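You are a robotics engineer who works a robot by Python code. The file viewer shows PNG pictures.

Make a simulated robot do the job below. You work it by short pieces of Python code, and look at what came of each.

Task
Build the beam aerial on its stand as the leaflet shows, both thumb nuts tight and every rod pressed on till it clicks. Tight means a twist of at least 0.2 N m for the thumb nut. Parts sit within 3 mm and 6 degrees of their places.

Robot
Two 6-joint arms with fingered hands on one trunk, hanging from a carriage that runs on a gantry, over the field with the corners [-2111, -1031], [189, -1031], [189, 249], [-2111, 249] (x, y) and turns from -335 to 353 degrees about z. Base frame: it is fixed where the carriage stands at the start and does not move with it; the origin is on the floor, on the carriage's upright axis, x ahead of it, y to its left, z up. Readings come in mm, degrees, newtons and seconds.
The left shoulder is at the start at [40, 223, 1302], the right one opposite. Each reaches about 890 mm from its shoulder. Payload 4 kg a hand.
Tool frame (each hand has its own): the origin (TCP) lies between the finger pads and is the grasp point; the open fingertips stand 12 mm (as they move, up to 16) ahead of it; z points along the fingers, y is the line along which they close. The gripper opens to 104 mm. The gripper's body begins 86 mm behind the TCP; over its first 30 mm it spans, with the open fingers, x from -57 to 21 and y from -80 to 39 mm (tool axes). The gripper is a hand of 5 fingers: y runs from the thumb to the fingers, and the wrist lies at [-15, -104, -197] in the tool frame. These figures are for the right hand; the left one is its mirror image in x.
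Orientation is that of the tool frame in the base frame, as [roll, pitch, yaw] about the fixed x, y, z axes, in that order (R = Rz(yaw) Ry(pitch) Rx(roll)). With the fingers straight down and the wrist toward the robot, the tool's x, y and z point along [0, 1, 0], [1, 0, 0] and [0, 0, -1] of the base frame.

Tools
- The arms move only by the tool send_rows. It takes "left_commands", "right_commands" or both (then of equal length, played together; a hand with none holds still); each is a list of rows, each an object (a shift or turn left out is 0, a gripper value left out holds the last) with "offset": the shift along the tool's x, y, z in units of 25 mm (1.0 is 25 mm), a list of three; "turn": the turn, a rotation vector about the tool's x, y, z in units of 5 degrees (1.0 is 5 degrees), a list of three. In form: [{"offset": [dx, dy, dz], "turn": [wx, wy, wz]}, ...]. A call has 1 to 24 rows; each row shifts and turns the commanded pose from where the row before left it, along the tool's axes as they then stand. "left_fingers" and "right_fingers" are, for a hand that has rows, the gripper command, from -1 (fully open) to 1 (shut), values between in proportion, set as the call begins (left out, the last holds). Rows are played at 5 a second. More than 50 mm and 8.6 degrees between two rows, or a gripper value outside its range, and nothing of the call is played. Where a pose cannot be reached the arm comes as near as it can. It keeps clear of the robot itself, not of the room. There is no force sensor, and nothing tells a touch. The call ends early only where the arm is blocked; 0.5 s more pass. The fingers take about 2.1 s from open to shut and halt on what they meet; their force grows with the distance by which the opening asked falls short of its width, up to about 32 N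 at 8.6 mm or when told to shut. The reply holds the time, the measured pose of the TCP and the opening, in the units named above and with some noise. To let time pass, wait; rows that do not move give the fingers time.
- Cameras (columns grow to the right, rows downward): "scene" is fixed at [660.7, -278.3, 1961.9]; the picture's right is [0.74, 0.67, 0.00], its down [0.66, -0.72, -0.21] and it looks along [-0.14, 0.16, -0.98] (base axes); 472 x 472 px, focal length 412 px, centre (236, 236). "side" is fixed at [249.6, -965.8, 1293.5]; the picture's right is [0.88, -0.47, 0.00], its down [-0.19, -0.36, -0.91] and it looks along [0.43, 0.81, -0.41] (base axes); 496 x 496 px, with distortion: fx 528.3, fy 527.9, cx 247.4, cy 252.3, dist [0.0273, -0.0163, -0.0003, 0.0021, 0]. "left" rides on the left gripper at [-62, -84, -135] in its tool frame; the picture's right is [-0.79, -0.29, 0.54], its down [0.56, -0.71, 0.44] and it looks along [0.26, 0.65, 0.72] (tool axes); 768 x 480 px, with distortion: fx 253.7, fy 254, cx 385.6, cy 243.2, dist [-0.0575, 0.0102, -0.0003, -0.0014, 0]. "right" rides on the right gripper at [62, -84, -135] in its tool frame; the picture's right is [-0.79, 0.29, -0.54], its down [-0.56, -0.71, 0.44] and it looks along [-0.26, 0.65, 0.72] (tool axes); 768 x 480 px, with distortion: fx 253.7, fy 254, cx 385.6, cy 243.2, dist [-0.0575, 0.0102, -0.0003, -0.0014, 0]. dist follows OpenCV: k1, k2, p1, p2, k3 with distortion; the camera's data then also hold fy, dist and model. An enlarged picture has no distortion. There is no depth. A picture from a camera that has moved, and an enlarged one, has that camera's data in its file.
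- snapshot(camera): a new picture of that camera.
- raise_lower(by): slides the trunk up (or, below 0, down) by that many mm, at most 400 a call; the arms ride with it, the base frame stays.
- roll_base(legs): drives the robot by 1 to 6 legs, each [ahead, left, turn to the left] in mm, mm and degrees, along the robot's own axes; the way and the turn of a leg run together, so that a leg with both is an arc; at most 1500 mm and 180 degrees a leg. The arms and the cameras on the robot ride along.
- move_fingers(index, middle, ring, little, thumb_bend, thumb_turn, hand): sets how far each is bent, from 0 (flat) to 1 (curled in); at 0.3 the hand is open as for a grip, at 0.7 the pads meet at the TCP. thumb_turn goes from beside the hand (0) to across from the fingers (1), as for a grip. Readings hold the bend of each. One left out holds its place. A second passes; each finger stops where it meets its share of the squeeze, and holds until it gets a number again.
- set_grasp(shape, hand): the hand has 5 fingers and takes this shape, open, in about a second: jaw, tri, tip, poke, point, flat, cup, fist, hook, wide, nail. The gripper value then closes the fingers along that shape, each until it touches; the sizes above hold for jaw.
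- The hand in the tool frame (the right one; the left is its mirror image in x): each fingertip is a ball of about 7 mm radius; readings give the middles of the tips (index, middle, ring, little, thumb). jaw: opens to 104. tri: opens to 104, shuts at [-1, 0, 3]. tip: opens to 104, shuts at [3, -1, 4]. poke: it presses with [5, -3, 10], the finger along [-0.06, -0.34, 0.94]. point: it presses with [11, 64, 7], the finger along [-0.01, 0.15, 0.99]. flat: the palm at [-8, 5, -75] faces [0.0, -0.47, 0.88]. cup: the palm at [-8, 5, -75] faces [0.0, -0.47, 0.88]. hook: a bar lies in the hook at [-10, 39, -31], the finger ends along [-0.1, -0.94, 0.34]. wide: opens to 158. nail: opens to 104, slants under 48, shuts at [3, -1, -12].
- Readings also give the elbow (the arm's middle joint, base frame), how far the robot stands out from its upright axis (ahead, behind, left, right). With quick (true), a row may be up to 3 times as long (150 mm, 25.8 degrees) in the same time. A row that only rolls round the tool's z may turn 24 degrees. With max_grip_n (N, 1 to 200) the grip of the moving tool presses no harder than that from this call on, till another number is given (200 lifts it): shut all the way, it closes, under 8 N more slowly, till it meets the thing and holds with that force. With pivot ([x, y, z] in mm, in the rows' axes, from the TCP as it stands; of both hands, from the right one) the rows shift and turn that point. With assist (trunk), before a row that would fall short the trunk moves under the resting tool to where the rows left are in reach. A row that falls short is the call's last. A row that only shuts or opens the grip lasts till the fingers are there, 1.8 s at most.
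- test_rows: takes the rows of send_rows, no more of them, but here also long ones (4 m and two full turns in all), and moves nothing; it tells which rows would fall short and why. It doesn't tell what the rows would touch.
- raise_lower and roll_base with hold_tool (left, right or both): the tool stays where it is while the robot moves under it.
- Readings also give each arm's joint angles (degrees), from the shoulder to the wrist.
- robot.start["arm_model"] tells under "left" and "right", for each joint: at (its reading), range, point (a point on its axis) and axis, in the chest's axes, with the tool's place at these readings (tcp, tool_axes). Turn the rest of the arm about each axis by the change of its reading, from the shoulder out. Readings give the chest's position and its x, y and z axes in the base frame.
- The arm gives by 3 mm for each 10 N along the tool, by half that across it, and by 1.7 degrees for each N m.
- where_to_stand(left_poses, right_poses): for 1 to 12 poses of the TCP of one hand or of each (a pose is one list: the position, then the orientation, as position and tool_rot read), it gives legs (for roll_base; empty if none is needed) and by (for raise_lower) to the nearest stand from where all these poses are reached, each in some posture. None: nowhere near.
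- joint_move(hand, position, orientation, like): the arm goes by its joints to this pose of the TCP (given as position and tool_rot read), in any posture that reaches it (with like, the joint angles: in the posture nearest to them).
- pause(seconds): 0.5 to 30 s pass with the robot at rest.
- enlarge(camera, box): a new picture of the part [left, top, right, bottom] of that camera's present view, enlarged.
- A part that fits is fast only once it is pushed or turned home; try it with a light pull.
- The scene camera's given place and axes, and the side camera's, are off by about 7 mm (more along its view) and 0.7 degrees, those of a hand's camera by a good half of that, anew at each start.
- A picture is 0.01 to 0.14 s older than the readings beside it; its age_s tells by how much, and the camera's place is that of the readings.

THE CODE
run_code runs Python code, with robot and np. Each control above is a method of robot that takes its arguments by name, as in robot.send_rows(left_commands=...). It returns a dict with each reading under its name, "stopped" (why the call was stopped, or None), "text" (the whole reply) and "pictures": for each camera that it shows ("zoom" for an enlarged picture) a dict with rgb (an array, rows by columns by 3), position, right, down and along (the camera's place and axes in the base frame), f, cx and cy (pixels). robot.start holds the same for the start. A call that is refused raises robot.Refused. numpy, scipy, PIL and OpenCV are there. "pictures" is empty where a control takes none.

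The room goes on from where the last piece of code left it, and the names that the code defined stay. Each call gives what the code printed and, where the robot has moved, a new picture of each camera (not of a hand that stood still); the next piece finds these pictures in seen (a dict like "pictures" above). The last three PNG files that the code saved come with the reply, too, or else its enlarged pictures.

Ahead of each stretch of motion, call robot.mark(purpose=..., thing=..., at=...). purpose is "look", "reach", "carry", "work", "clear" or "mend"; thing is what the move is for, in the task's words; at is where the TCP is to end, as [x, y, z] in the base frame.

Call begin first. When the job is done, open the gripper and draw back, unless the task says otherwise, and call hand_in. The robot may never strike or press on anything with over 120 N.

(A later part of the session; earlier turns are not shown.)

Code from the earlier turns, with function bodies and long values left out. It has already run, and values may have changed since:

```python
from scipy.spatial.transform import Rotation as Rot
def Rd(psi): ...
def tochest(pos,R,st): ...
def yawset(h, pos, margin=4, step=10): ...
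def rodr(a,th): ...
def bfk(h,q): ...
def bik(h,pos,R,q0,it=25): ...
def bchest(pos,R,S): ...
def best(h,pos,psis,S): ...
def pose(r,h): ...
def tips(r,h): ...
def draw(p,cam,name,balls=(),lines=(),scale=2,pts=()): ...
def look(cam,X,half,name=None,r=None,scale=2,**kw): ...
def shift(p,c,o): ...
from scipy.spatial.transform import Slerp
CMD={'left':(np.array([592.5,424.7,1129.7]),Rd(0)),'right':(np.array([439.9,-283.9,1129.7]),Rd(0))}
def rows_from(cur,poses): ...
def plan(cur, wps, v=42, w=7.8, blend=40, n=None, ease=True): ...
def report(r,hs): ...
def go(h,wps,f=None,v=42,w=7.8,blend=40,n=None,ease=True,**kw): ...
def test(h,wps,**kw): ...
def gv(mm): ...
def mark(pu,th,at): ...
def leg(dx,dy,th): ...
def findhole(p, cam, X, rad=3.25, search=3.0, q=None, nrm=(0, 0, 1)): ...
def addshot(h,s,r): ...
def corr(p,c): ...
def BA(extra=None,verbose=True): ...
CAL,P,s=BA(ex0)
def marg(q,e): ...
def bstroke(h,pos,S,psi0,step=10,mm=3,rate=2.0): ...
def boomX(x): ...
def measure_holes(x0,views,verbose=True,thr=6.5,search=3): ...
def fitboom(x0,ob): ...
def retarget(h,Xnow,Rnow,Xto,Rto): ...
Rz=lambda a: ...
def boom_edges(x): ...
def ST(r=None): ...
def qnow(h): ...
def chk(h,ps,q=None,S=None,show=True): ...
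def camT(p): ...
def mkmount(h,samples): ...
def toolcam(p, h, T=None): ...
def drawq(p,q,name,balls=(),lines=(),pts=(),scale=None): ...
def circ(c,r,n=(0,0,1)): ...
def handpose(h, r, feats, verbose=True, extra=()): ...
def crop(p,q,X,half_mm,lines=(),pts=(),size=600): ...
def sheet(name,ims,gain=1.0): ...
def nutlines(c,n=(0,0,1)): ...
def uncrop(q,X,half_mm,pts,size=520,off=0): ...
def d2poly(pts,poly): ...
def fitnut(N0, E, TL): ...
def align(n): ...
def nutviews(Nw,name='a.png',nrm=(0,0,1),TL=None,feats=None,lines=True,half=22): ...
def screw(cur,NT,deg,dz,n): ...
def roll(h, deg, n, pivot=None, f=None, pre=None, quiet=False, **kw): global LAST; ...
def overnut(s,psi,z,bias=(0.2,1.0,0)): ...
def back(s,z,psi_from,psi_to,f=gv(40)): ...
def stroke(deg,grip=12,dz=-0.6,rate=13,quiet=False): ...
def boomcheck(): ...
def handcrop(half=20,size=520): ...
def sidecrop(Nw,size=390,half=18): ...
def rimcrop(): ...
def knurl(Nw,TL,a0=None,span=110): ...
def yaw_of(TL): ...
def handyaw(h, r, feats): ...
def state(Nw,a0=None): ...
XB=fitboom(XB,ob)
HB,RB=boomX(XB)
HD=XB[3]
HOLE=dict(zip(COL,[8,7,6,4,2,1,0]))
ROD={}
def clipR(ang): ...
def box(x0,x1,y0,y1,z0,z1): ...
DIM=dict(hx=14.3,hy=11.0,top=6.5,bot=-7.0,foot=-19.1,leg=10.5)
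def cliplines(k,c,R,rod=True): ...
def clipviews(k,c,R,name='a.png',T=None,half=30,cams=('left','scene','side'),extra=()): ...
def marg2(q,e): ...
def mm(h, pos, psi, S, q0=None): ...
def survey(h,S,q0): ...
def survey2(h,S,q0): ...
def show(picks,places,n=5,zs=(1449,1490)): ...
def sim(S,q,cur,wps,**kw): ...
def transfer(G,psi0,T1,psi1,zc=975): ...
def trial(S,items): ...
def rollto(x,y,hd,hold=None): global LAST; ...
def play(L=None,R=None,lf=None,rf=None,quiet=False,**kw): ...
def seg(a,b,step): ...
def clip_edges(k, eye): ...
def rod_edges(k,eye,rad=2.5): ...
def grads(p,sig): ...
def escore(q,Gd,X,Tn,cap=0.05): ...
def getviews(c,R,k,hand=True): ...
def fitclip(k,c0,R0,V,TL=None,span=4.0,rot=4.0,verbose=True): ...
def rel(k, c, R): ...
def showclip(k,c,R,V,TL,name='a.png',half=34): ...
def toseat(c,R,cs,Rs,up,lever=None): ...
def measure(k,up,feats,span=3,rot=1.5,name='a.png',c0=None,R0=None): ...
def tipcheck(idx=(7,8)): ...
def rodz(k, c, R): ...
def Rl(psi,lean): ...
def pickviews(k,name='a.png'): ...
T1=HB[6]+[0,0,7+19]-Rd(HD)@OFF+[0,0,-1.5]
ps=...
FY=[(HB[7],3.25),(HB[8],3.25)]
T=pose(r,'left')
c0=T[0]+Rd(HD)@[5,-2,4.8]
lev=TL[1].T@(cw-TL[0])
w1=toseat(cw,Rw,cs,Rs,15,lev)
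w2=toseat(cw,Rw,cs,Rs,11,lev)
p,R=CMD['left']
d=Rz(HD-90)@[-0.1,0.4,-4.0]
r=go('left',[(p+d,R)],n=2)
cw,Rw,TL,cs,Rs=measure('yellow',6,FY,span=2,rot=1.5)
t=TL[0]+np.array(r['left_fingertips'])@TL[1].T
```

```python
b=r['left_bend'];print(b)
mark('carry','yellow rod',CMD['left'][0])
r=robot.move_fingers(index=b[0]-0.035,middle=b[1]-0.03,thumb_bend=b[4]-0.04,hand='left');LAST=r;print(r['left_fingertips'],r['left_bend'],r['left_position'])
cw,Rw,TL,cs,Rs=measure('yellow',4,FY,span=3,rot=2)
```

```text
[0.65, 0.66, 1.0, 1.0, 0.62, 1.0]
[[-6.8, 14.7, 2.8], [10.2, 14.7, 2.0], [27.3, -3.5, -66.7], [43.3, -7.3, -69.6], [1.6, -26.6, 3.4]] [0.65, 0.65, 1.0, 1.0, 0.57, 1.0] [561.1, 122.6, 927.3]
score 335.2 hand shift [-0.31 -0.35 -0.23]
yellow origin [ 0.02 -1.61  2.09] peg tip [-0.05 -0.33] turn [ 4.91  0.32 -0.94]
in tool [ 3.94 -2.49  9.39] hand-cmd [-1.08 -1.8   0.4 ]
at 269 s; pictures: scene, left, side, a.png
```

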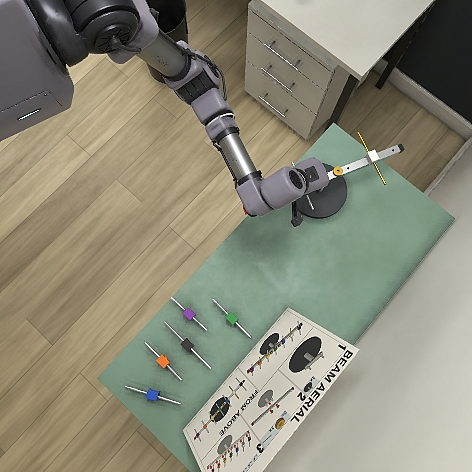

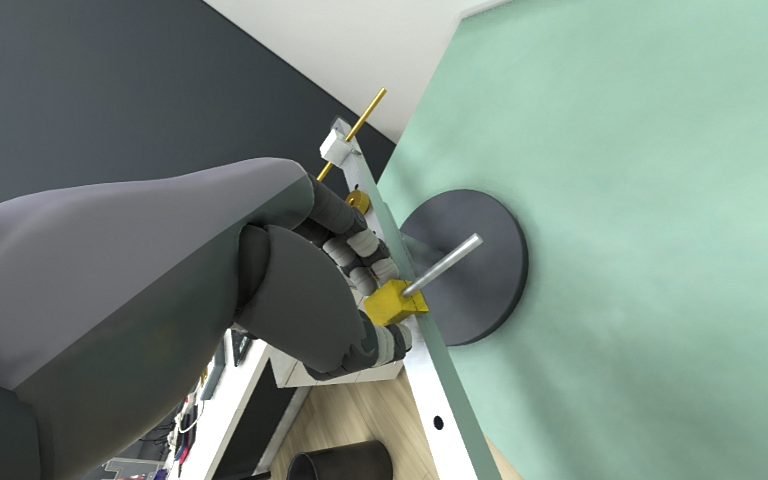

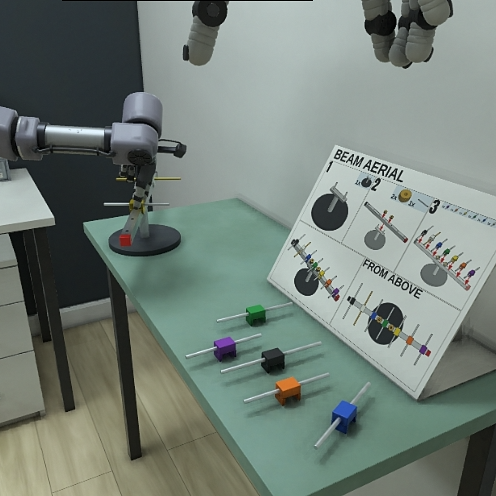

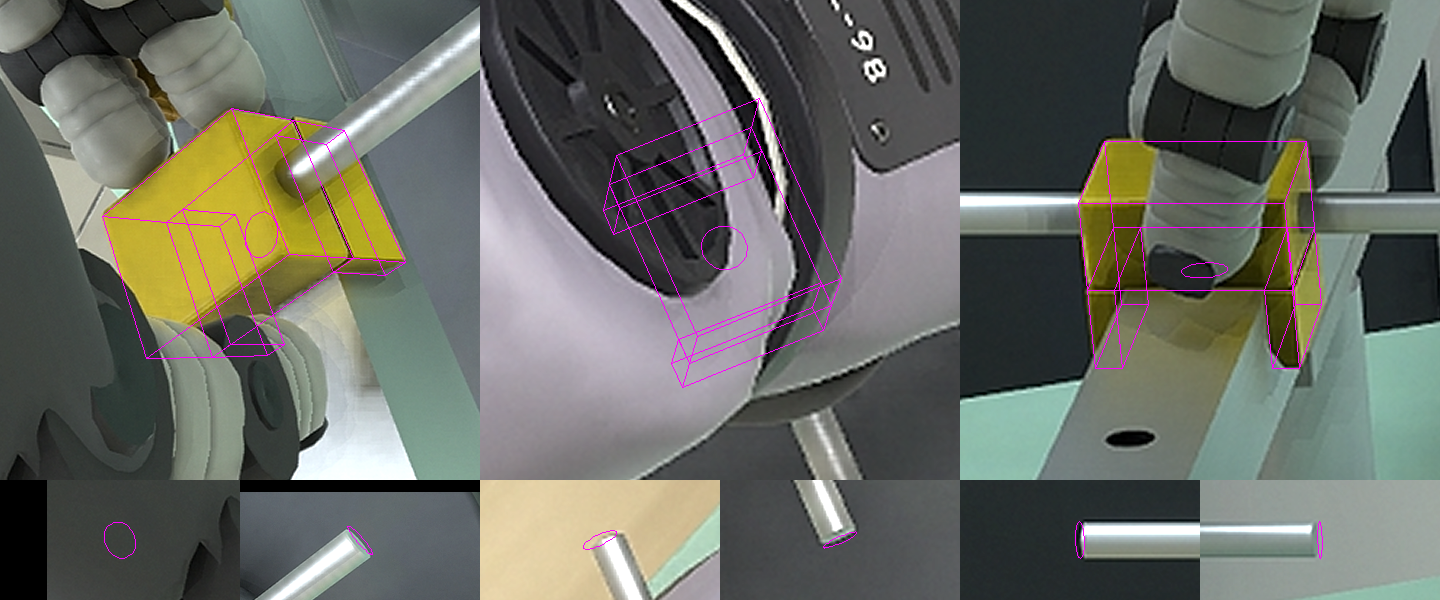

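```python
p,R=CMD['left'];Rv=Rd(HD);PC=np.array([1.3,1.0,0])
top=HB[6]+[0,0,13.8]
hb=TL[0]-p-[-0.5,-1.0,0];hb=np.array([-0.4,-0.6,0.6])
H1=(top+[0,0,11+7]-Rv@PC-hb,Rv)
mark('work','yellow rod',H1[0]-[0,0,10])
ps=plan(CMD['left'],[(p+[0,0,11],R),H1],v=[6,8],w=6,blend=3)
r=play(L=ps[:3],quiet=True)
r=play(L=ps[3:]+[H1],lf=gv(3));print(r['left_fingertips'])
cw,Rw,TL,cs,Rs=measure('yellow',2,FY,span=2,rot=2);print(rodz('yellow',cs,Rs))
```

```text
left pos [554.7 121.3 942.7] err [-1.4   0.03  2.2 ] rerr [-0.    0.   -0.31] gap 4.4 q [-23.  31. 108.  -8. -86.  96.]
stopped None t 271.1 chest [110.3, -272.9, 1449.5]
[[-6.0, 7.1, 4.3], [10.4, 8.1, 2.4], [26.1, -8.9, -56.1], [41.9, -10.0, -62.7], [0.8, -8.4, 1.8]]
score 385.9 hand shift [-0.36 -0.29  0.37]
yellow origin [-0.3   0.16  1.09] peg tip [-0.29  0.3 ] turn [ 0.52 -0.02 -1.51]
in tool [ 1.73  2.4  25.16] hand-cmd [-0.84 -1.77  2.05]
1.15
at 271 s; pictures: scene, left, side, a.png
```

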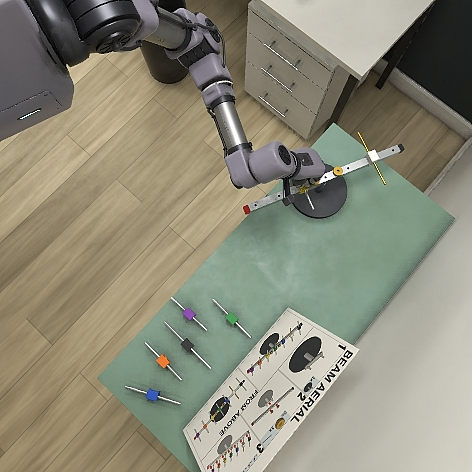

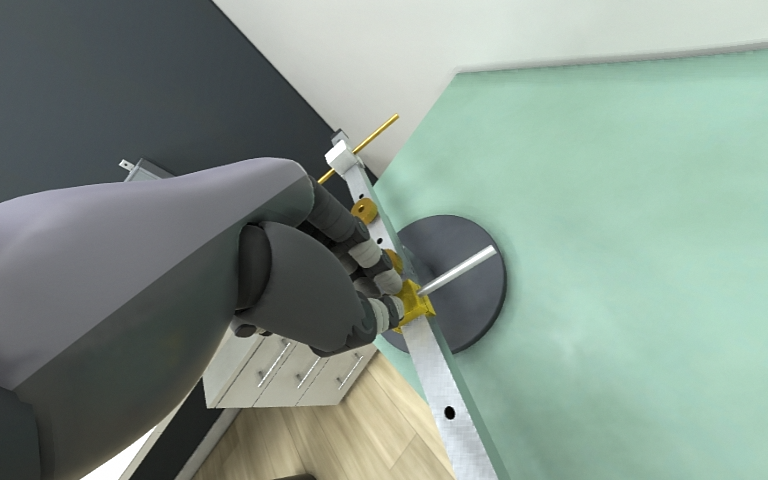

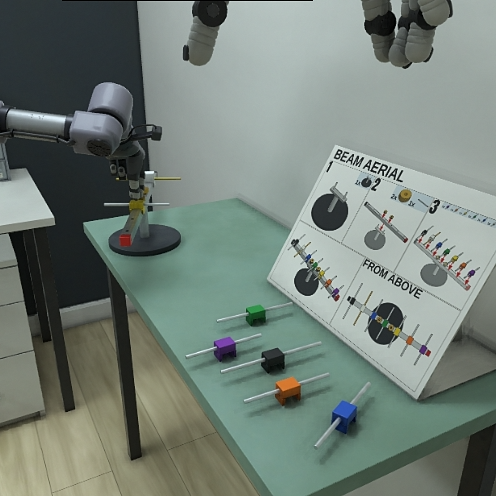

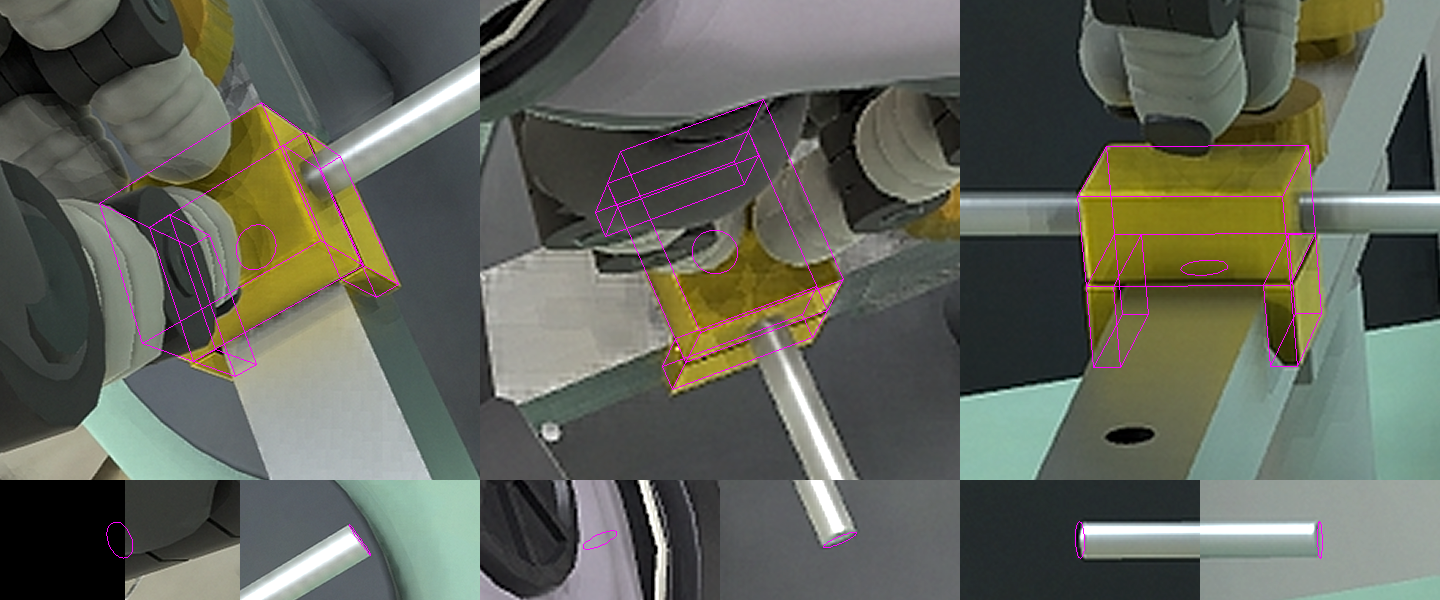

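```python
import inspect
print(CMD['left'], ST())
```

```text
(array([556.1 , 121.27, 940.5 ]), array([[-0.9 ,  0.43,  0.  ],
       [ 0.43,  0.9 ,  0.  ],
       [ 0.  ,  0.  , -1.  ]])) [[ 110.3  -272.9   -18.93 1449.5 ]]
at 271 s; pictures: none, as the robot has not moved
```

```python
print(cs,Rs,DIM)
print(LAST['left_fingertips'],LAST['left_position'])
print([k for k in LAST if k!='pictures'])
p=look('side',cs+[0,0,10],42,'a.png')
p=look('side',XB,130,'b.png')
p=look('scene',np.array([600,-100,850.]),190,'c.png')
```

```text
[554.96 122.13 916.3 ] [[ 0.9   0.43  0.  ]
 [-0.43  0.9   0.  ]
 [ 0.    0.    1.  ]] {'hx': 14.3, 'hy': 10.9, 'top': 6.3, 'bot': -7.0, 'foot': -19.1, 'leg': 10.5}
[[-6.0, 7.1, 4.3], [10.4, 8.1, 2.4], [26.1, -8.9, -56.1], [41.9, -10.0, -62.7], [0.8, -8.4, 1.8]] [554.7, 121.3, 942.7]
['stopped', 'text', 'clock', 'left_position', 'left_tool_rot', 'left_finger_gap', 'left_shape', 'left_bend', 'left_fingertips', 'left_joint angles', 'left_elbow', 'right_position', 'right_tool_rot', 'right_finger_gap', 'right_shape', 'right_bend', 'right_fingertips', 'right_joint angles', 'right_elbow', "left joints allow a turn about the tool's z of", 'trunk travel left (down, up)', 'robot x, y, heading', 'stands out', 'chest position', 'chest axes']
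Traceback (most recent call last):
  File "code93", line 5, in <module>
    p=look('side',XB,130,'b.png')
  File "code16", line 18, in look
    base=robot.snapshot(camera=cam)['pictures'][cam];q=corr(base,CAL[cam]);u,v=proj(q,X)
                                                                               ~~~~^^^^^
  File "code6", line 13, in proj
    X=np.atleast_2d(X)-p['position']
      ~~~~~~~~~~~~~~~~^~~~~~~~~~~~~~
ValueError: operands could not be broadcast together with shapes (1,6) (3,)
at 271 s; pictures: a.png
```

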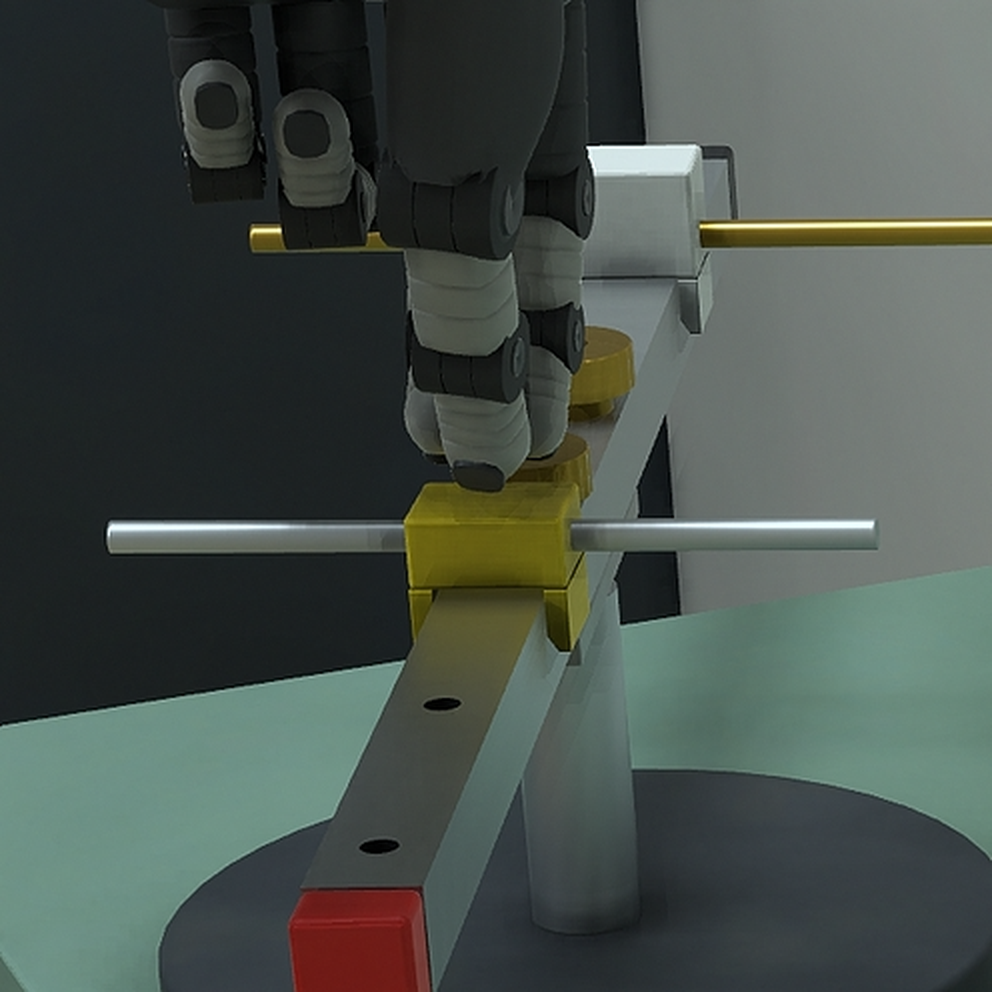

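```python
p0,R0=CMD['left']
mark('work','yellow rod',p0+[0,0,-13.5])
r=play(L=[(p0+[0,0,-z],R0) for z in (6,10,12,13.5)])
print(LAST['left_position'],CMD['left'][0],LAST['left_fingertips'])
print(rodz('yellow',cs,Rs),tipcheck())
p=look('side',cs+[0,0,10],42,'a.png')
```

```text
left pos [559.2 123.7 934.5] err [3.1  2.43 7.5 ] rerr [ 0.5  -0.35 -0.21] gap 4.8 q [-23.  30. 107. -10. -84.  96.]
stopped None t 272.4 chest [110.6, -270.6, 1448.8]
[559.2, 123.7, 934.5] [556.1  121.27 927.  ] [[-5.8, 7.1, 2.7], [10.9, 7.0, 2.9], [25.5, -8.4, -55.1], [41.5, -10.3, -61.5], [-0.3, -11.0, 2.2]]
-0.0 [(7, 'right 0.13 up -0.17'), (8, 'right 0.31 up -0.20')]
at 272 s; pictures: scene, left, side, a.png
```

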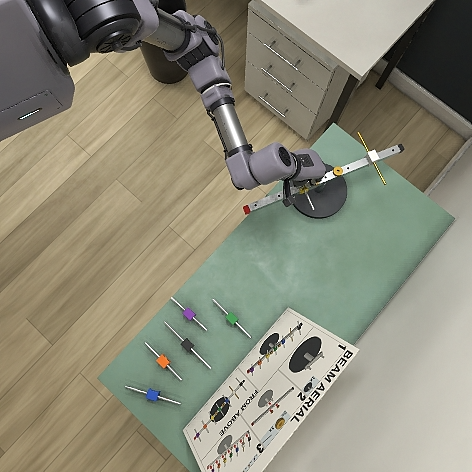

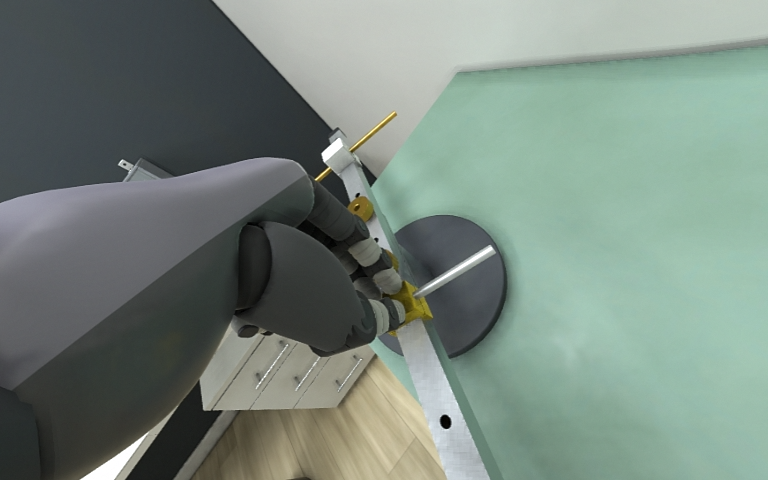

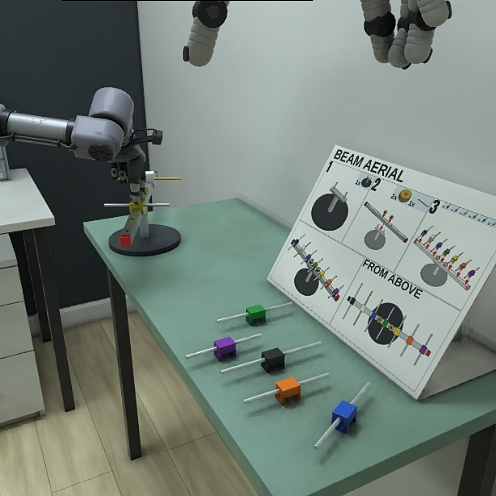

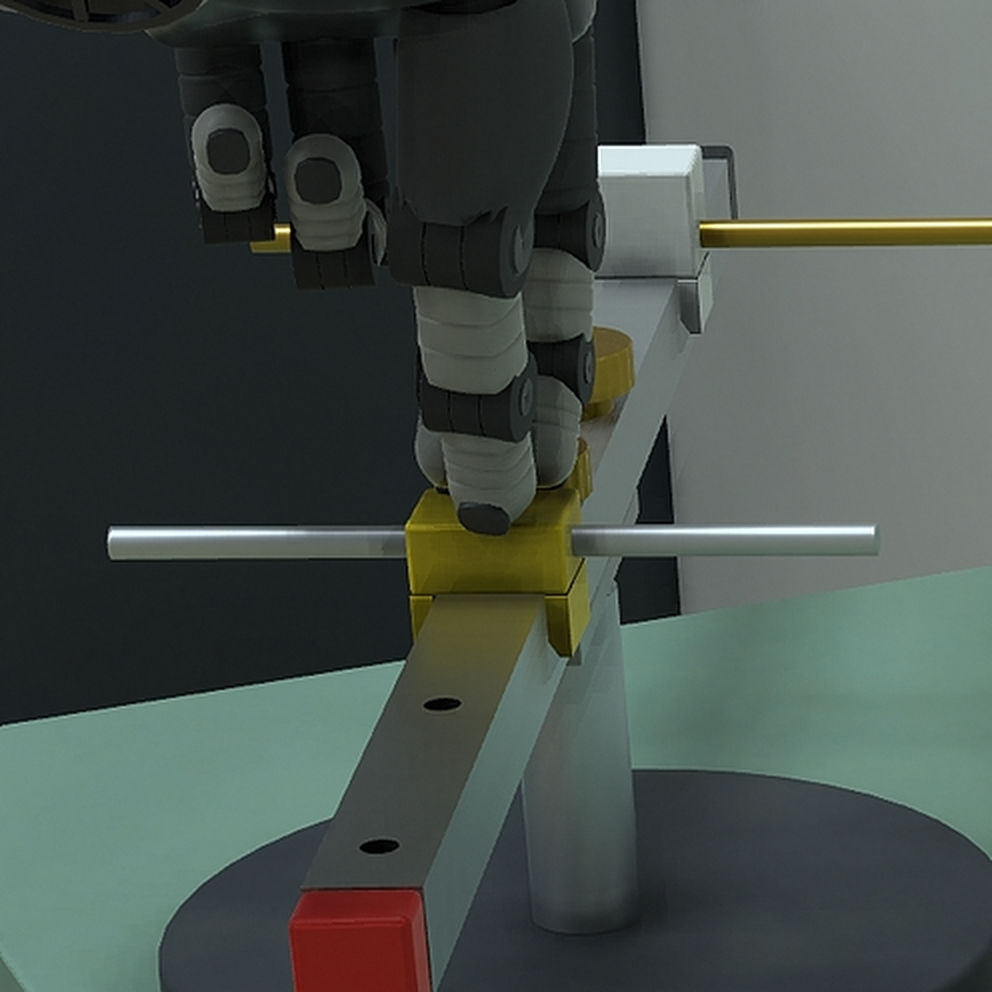

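```python
R0=Rd(HD);ex=R0[:,0];ey=R0[:,1]
pH=np.array([556.1,121.27,940.5])
Gp=pH+ex*(1.7+31.5)+ey*2.4;Gp[2]=916.5
mark('reach','yellow rod',Gp)
r=play(L=[(pH+[0,0,-6],R0),(pH,R0)],quiet=True)
print('free',rodz('yellow',cs,Rs))
r=go('left',[(np.r_[Gp[:2],941],R0),(Gp,R0)],f=gv(21),v=16,blend=14)
TL=handpose('left',LAST,FY,verbose=False)
t=TL[0]+np.array(LAST['left_fingertips'])@TL[1].T
print('tips in clip frame',[(Rs.T@(t[i]-cs)).round(1) for i in (0,1,4)],'hand-cmd',TL[0]-CMD['left'][0])
print(rodz('yellow',cs,Rs))
p=look('side',cs+[0,0,10],42,'a.png')
```

```text
free -0.05
left pos [526.4 138.  918.6] err [-0.79  0.23  2.1 ] rerr [ 0.04  0.09 -0.31] gap 19.2 q [-29.  32. 107.  -9. -80. 100.]
stopped None t 274.6 chest [110.2, -271.1, 1448.6]
tips in clip frame [array([-25. ,  18.3,  -2. ]), array([-41.7,  18.3,  -1.8]), array([-31.3, -16.6,  -0.7])] hand-cmd [-0.24 -1.03  1.88]
-0.45
at 275 s; pictures: scene, left, side, a.png
```

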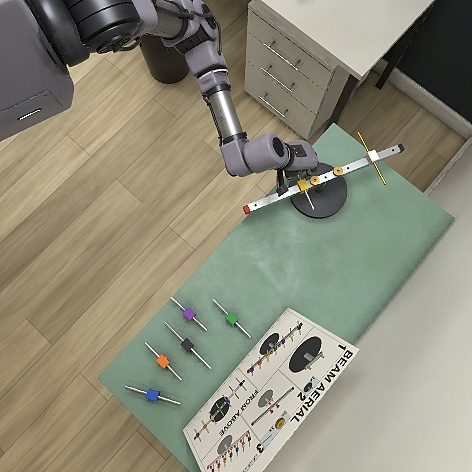

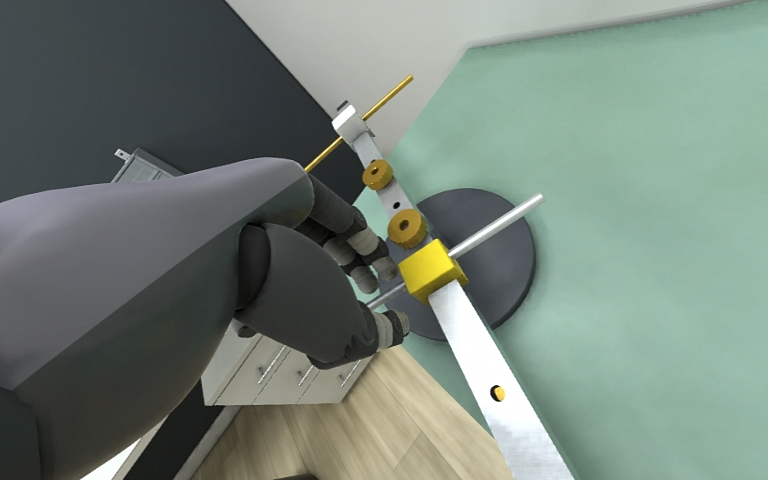

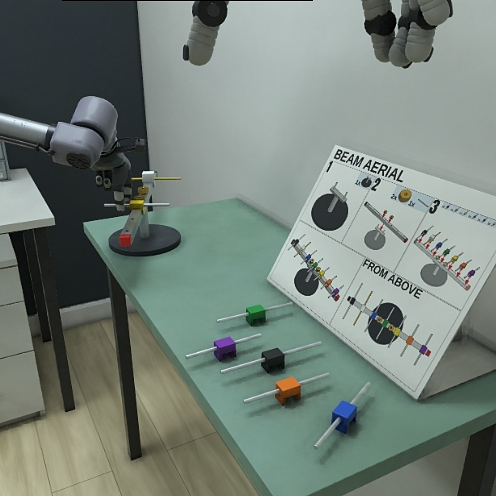

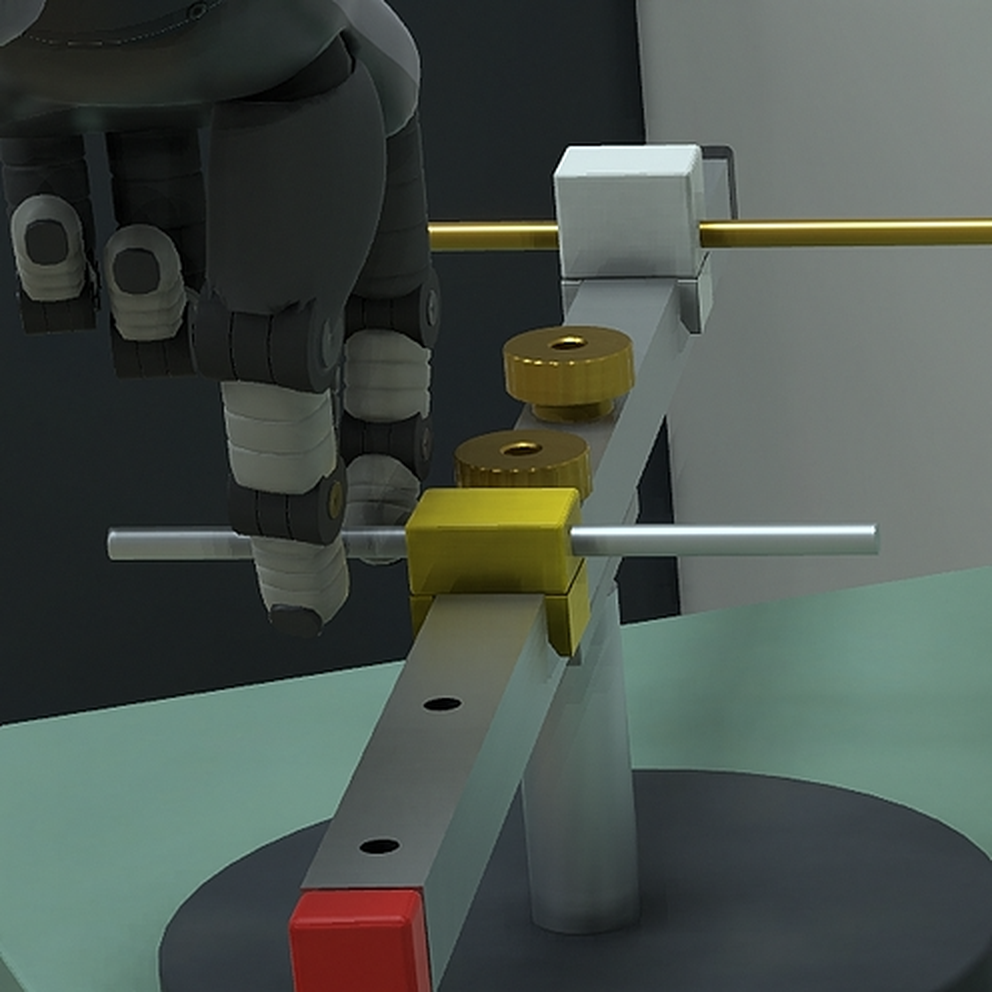

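```python
def rodends(k,c,R):
    # height of the rod at both halves from the side camera (mm): returns (z at centre, tilt deg, z at -x end, z at +x end)
    p=look('side',c,44);q=corr(p,CAL['side']);eye=R.T@(q['position']-c);X,Tn=rod_edges(k,eye);Gd=grads(p,0.8);Lh=ROD[k][2]/2
    m=np.abs(X[:,0])<Lh-1;X=X[m];Tn=Tn[m];best=None
    for z in np.arange(-3,6,0.1):
        for t in np.arange(-3,3.01,0.1):
            s=escore(q,Gd,c+X@R.T+np.outer(z+np.radians(t)*X[:,0],[0,0,1]),Tn@R.T,cap=0.15)
            if best is None or s>best[0]:best=(s,z,t)
    s,z,t=best;return 'z %.2f tilt %.2f ends %.2f %.2f'%(z,t,z-np.radians(t)*Lh,z+np.radians(t)*Lh)
print('before',rodends('yellow',cs,Rs))
mark('work','yellow rod',Gp+[0,0,2.5])
r=play(L=[(Gp+ey*-0.5,R0)]*5+[(Gp+ey*-0.5+[0,0,z],R0) for z in (1.2,2.5)],lf=1,max_grip_n=8)
TL=handpose('left',LAST,FY,verbose=False)
t=TL[0]+np.array(LAST['left_fingertips'])@TL[1].T
print('tips in clip frame',[(Rs.T@(t[i]-cs)).round(1) for i in (0,1,4)],'hand-cmd',TL[0]-CMD['left'][0])
print('pull',rodends('yellow',cs,Rs),tipcheck())
p=look('side',cs+[0,0,10],42,'a.png')
```

```text
before z -0.10 tilt -0.40 ends 0.40 -0.60
left pos [526.4 138.2 918.7] err [-0.58  0.88 -0.3 ] rerr [ 0.04  0.09 -0.31] gap 0.3 q [-29.  32. 107.  -9. -80. 101.]
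stopped None t 277.1 chest [110.1, -271.3, 1448.5]
tips in clip frame [array([-25.1,   7.9,  -1.5]), array([-41.7,   8.2,  -2. ]), array([-31.4,  -8.5,  -1. ])] hand-cmd [ 0.04 -0.47 -0.54]
pull z -0.10 tilt -0.50 ends 0.53 -0.73 [(7, 'right 0.13 up -0.15'), (8, 'right 0.31 up -0.18')]
at 277 s; pictures: scene, left, side, a.png
```

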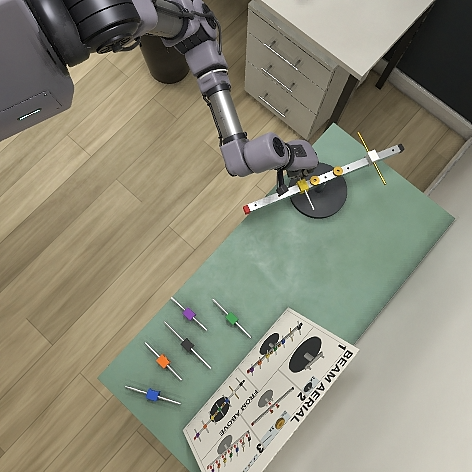

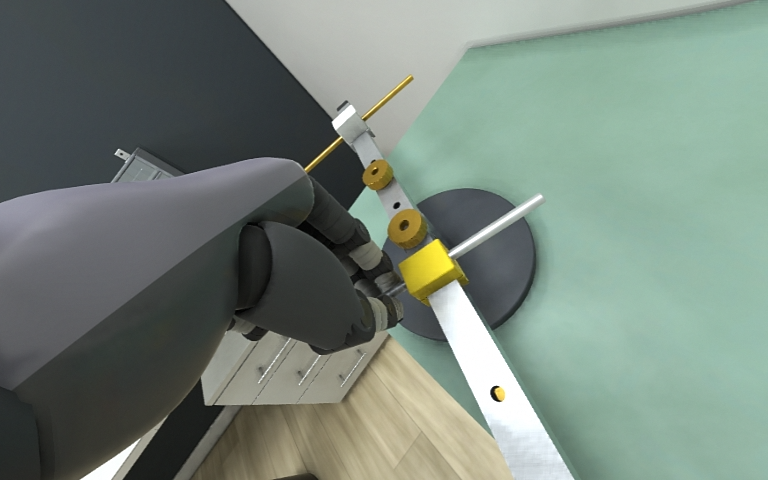

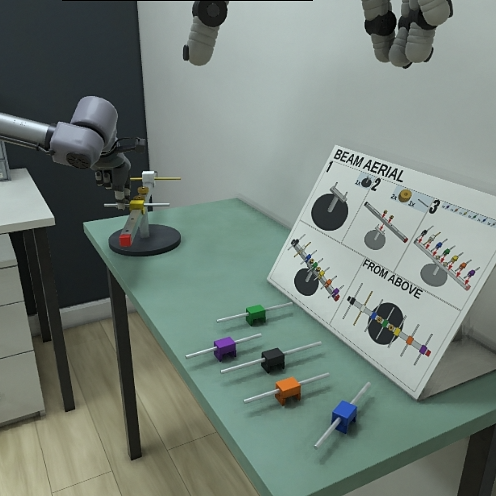

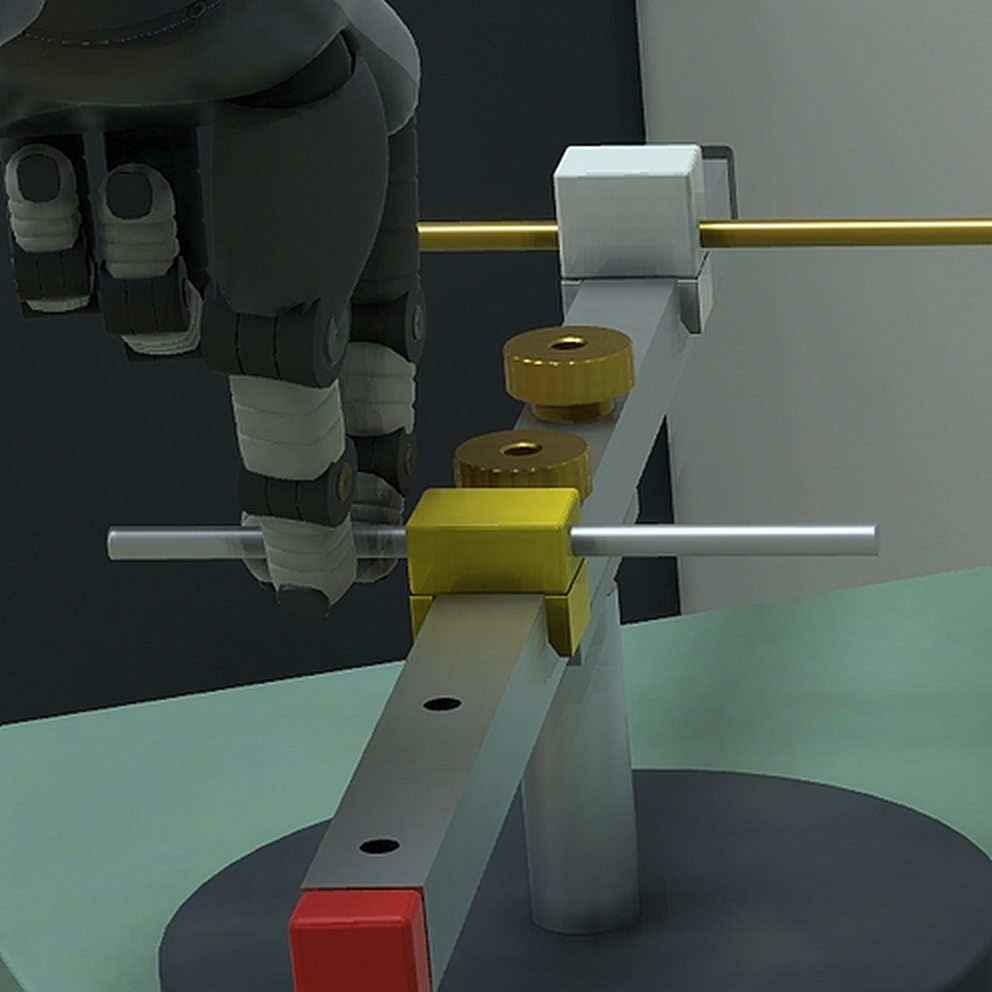

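```python
print(ROD, HOLE, FY)
SIDE=31.5
def rodgrip(k,psi,zt=819.0):
    c,a,L=ROD[k];R=Rd(psi);G=c+R[:,0]*SIDE;G[2]=zt;return G,R
k='green';c,a,L=ROD[k]
Gk,Rk=rodgrip(k,a-90)
p0,R0=CMD['left']
wp=[(p0+[0,0,45],R0)]
for f in (0.25,0.5,0.75):
    X=p0*(1-f)+Gk*f;X[2]=975 if f<0.7 else 950;wp.append((X,Rd(HD+(a-90-HD)*f)))
wp+=[(Gk+[0,0,75],Rk),(Gk+[0,0,22],Rk)]
ps=plan(CMD['left'],wp);Q,E=chk('left',ps)
for o in (0,-180):
    Rp=Rd(HD+o);T1=HB[4]+Rp[:,0]*SIDE+[0,0,7+19]
    ps2=plan((Gk,Rk),transfer(Gk,a-90,T1,HD+o)+[(T1-[0,0,20],Rp)]);Q2,E2=chk('left',ps2,q=Q[-1]);print('J2 min',Q2[:,1].min())
print(Q.round())
```

```text
{'purple': (array([ 550.71, -327.5 ,  818.4 ]), np.float64(0.5182763216569749), np.float64(133.01736959339667)), 'orange': (array([ 584.31, -462.04,  818.41]), np.float64(-1.660917724788612), np.float64(137.80904586081638)), 'yellow': (array([538.11, -33.95, 818.41]), np.float64(-79.52223973240135), np.float64(143.57042872298814)), 'green': (array([ 644.36, -259.1 ,  818.41]), np.float64(-3.124213078745324), np.float64(148.02715662624024)), 'blue': (array([ 622.02, -540.54,  818.42]), np.float64(25.599334296145933), np.float64(153.0982577831444)), 'white': (array([ 610.12, -175.82,  817.89]), np.float64(-14.62638221723934), np.float64(163.7577325229737)), 'black': (array([ 602.79, -389.23,  818.39]), np.float64(-1.7976930354332012), np.float64(175.2341896630605))} {'purple': 8, 'orange': 7, 'yellow': 6, 'green': 4, 'blue': 2, 'white': 1, 'black': 0} [(array([525.55,  60.71, 909.3 ]), 3.25), (array([496.13,  -0.71, 909.3 ]), 3.25)]
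left 24 rows; max err 0.0 min margin [ 34.  26.  24. 124.  30.  70.] min|J6| 64.0 max step 10.0 end [ 28.   3.  52.  40. -74. -85.]
left 24 rows; max err 0.0 min margin [ 30.  26.  27. 124.  34.  61.] min|J6| 60.0 max step 14.0 end [-29.  42. 100.   0. -73. 104.]
J2 min 2.6415588619275945
left 15 rows; max err 0.0 min margin [73. 26. 43. 78. 14. 44.] min|J6| 74.0 max step 13.0 end [  20.   46.   45.   73. -100. -128.]
J2 min 2.640672172128649
[[-31.  36. 112.  -6. -84. 102.]
 [-32.  38. 117.  -5. -85. 100.]
 [-31.  36. 118.  -7. -82.  93.]
 [-30.  34. 119.  -8. -79.  85.]
 [-29.  32. 119.  -9. -76.  77.]
 [-28.  30. 120.  -8. -73.  69.]
 [-27.  28. 120.  -7. -70.  60.]
 [-25.  27. 120.  -4. -68.  51.]
 [-23.  25. 120.  -1. -66.  42.]
 [-21.  24. 120.   3. -65.  33.]
 [-19.  22. 120.   7. -64.  23.]
 [-16.  21. 119.  12. -65.  14.]
 [-13.  19. 117.  17. -65.   4.]
 [-10.  18. 115.  21. -67.  -5.]
 [ -7.  16. 112.  26. -69. -15.]
 [ -3.  15. 109.  30. -71. -24.]
 [  1.  13. 105.  33. -73. -33.]
 [  5.  11.  99.  35. -76. -42.]
 [  9.   9.  93.  37. -78. -50.]
 [ 13.   7.  86.  38. -80. -59.]
 [ 18.   5.  78.  39. -82. -68.]
 [ 23.   3.  68.  39. -83. -77.]
 [ 26.   3.  58.  39. -77. -82.]
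 [ 28.   3.  52.  40. -74. -85.]]
at 277 s; pictures: none, as the robot has not moved
```

```python
mark('clear','yellow rod',p0+[0,0,20])
r=play(L=[CMD['left']],lf=gv(24),quiet=False)
print('released',LAST['left_position'],rodends('yellow',cs,Rs))
mark('reach','green rod',Gk)
r=go('left',wp)
T=pickviews('green')
```

```text
left pos [527.7 138.2 921.6] err [0.72 0.88 2.6 ] rerr [ 0.13  0.05 -0.31] gap 24.3 q [-29.  33. 108.  -9. -81. 101.]
stopped None t 278.7 chest [110.2, -271.2, 1448.6]
released [527.7, 138.2, 921.6] z -0.10 tilt -0.40 ends 0.40 -0.60
left pos [ 674.  -260.8  840.4] err [-1.81  0.02 -0.6 ] rerr [ 0.1  -0.01 -0.08] gap 24.4 q [ 27.   3.  53.  40. -74. -85.]
stopped None t 284.1 chest [110.2, -271.2, 1448.6]
hand [ 674.45 -261.9   840.76] shift [ 0.45 -1.1   0.36] hand-cmd [-1.35 -1.08 -0.24]
tips on clip (along rod, across, below top): [(np.float64(23.3), np.float64(-21.0), np.float64(-11.9)), (np.float64(39.7), np.float64(-20.7), np.float64(-12.1)), (np.float64(31.5), np.float64(18.9), np.float64(-13.0))]
at 284 s; pictures: scene, left, side, a.png
```

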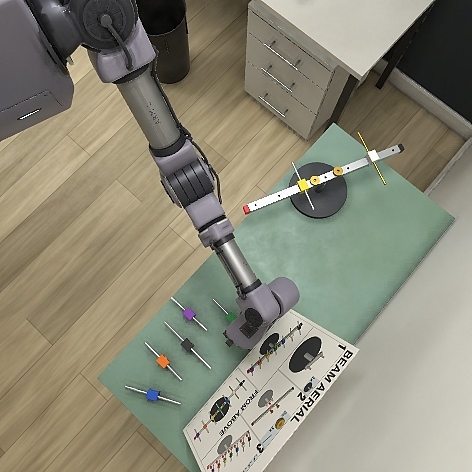

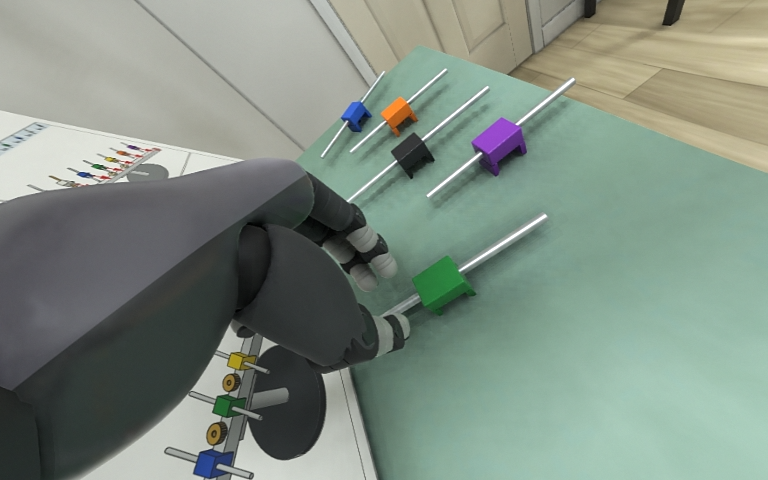

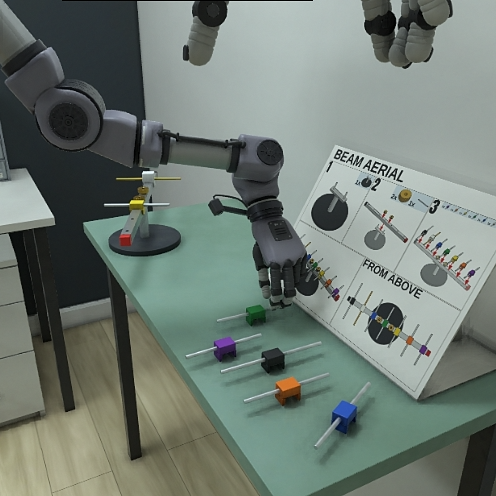

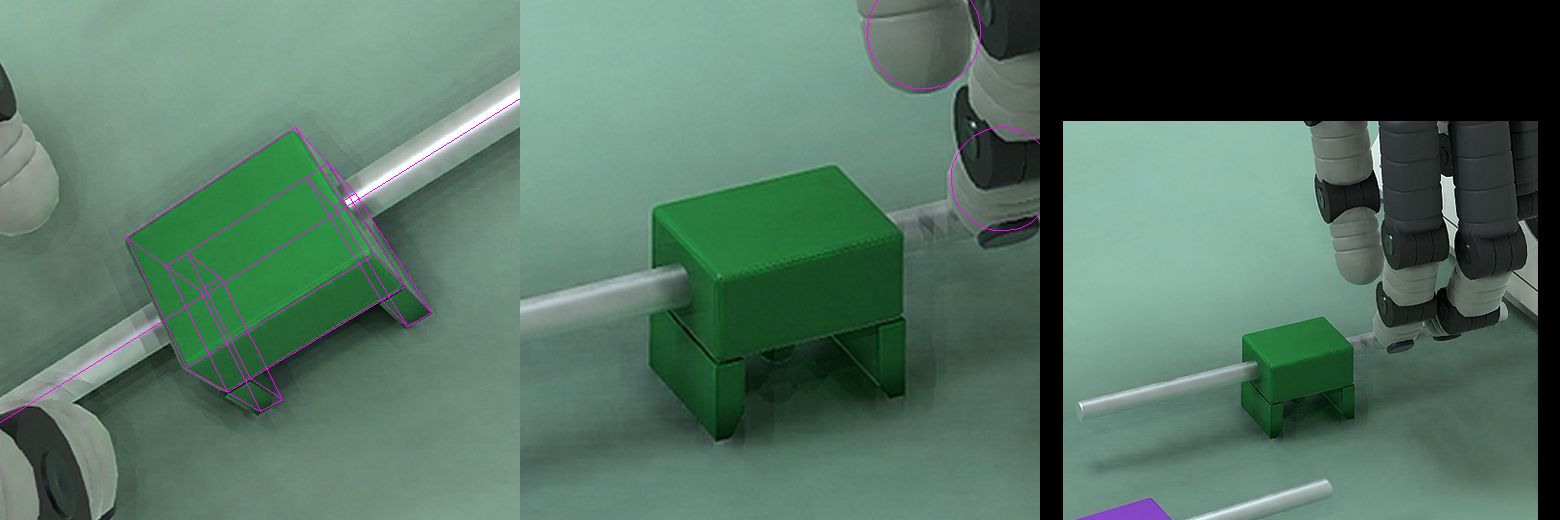

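```python
G2=CMD['left'][0]+Rk[:,0]*0.8+[0,0,-19.3]
mark('reach','green rod',G2)
r=go('left',[(G2,Rk)],v=9,quiet=True)
r=play(L=[CMD['left']],lf=1,max_grip_n=10)
print(LAST['left_fingertips'])
def freeclip(k,c0,R0,name='a.png',span=2,rot=4):
    TL=pose(LAST,'left');V=getviews(c0,R0,k);c,R,TL=fitclip(k,c0,R0,V,TL,span=span,rot=rot)
    print('clip',c,'rot vs start',np.degrees(Rot.from_matrix(R0.T@R).as_rotvec()),'in tool',TL[1].T@(c-TL[0]));showclip(k,c,R,V,TL,name);return c,R,TL
c,a,L=ROD['green'];cg,Rg,TL=freeclip('green',c,Rz(a))
```

```text
left pos [ 674.3 -260.6  821.1] err [-2.31  0.26 -0.6 ] rerr [ 0.1  -0.01 -0.08] gap 1.9 q [ 30.   3.  44.  41. -70. -88.]
stopped None t 286.8 chest [110.2, -271.2, 1448.6]
[[-6.0, 7.1, 5.0], [10.2, 5.3, 3.7], [26.1, -6.4, -59.5], [42.3, -9.3, -66.0], [-0.3, -10.0, 2.2]]
score 263.4 hand shift [ 0.39 -0.35 -0.07]
clip [ 644.07 -262.51  818.53] rot vs start [ 0.39 -2.32  5.04] in tool [-30.48   3.27   2.5 ]
at 287 s; pictures: scene, left, side, a.png
```

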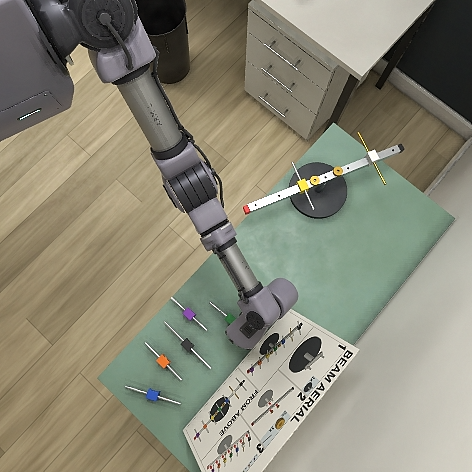

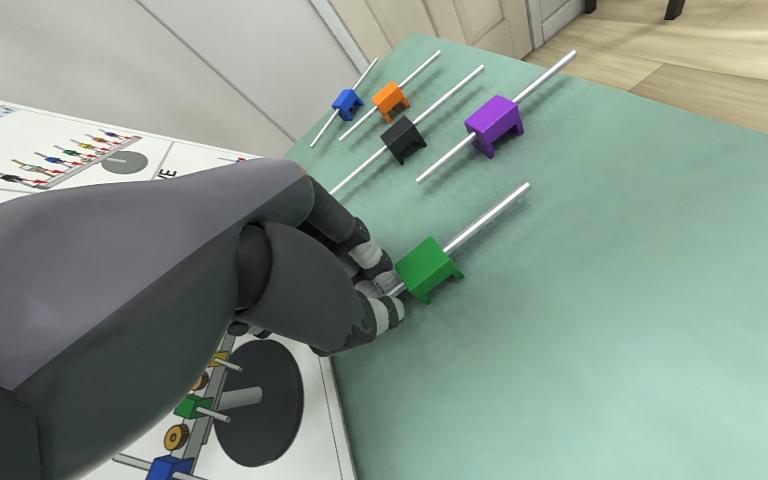

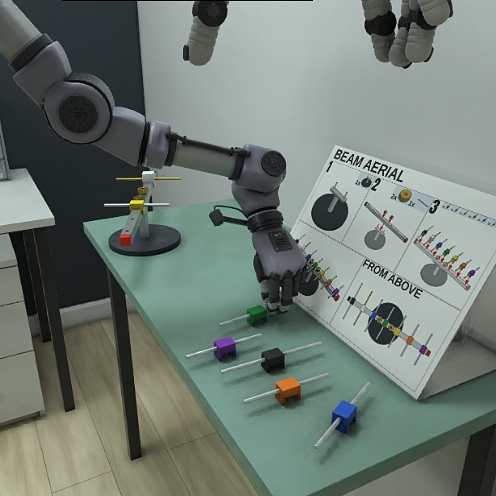

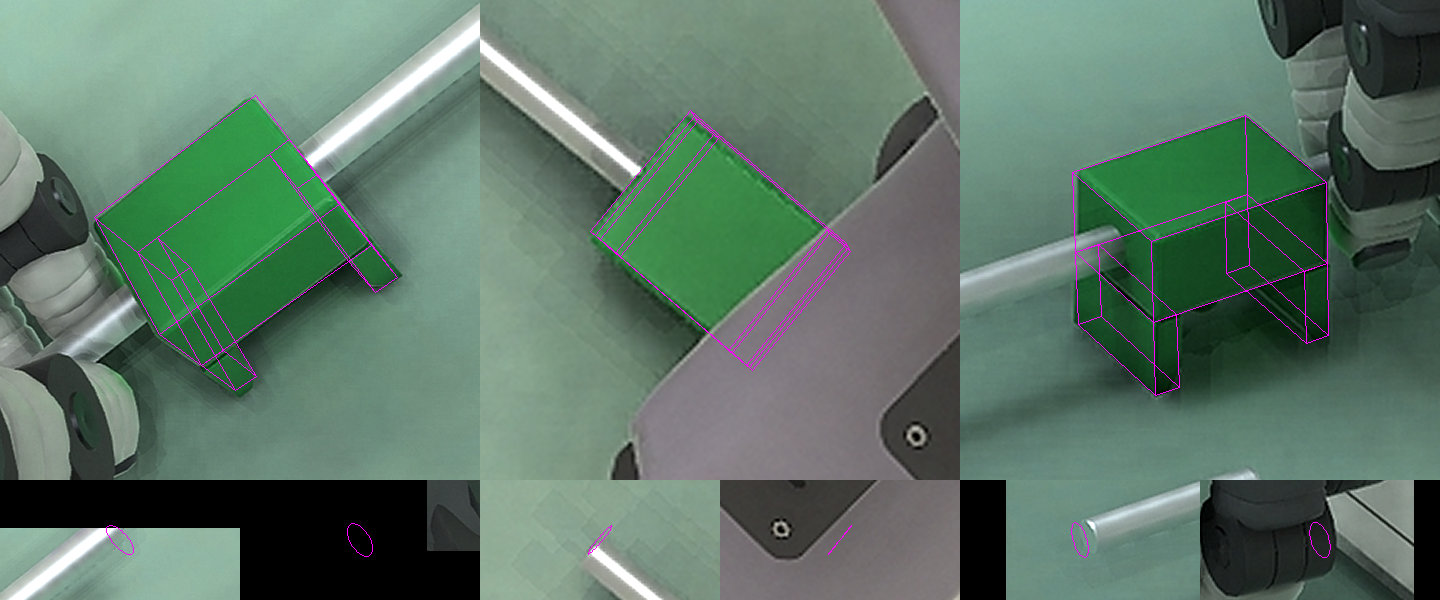

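```python
Rch=TL[1].T@Rg;lev=TL[1].T@(cg-TL[0])
def handfor(c,R): 
    Rh=R@Rch.T;return c-Rh@lev,Rh
ch=HB[4]+[0,0,7+19];Rt=Rz(HD-90)
Ph,Rh=handfor(ch,Rt);Ph=Ph+[0,0,-1]
p0,R0=CMD['left'];sl=Slerp([0,1],Rot.from_matrix([R0,Rh]))
wp=[(p0+[0,0,60],R0)]
for f in(0.3,0.7):
    X=p0*(1-f)+Ph*f;X[2]=975;wp.append((X,sl(f).as_matrix()))
wp+=[(np.r_[Ph[:2],972],Rh),(Ph,Rh)]
mark('carry','green rod',Ph)
r=go('left',wp,v=[22,38,38,38,16])
FG=[(HB[i],3.25) for i in (2,7,8)]
c,R,TL,cs,Rs=measure('green',19,FG,span=4,rot=3)
```

```text
left pos [609.8 170.2 936. ] err [-2.52 -0.57  0.45] rerr [ 0.27  0.07 -0.09] gap 1.4 q [  20.   46.   49.   70. -106. -128.]
stopped None t 290.9 chest [110.2, -271.1, 1448.6]
score 348.6 hand shift [ 0.19 -0.1   0.08]
green origin [ 0.49 -1.21 18.5 ] peg tip [ 1.11 -0.23] turn [ 3.75 -2.43  1.18]
in tool [-30.4    1.64   2.26] hand-cmd [-1.03 -2.73  0.19]
at 291 s; pictures: scene, left, side, a.png
```

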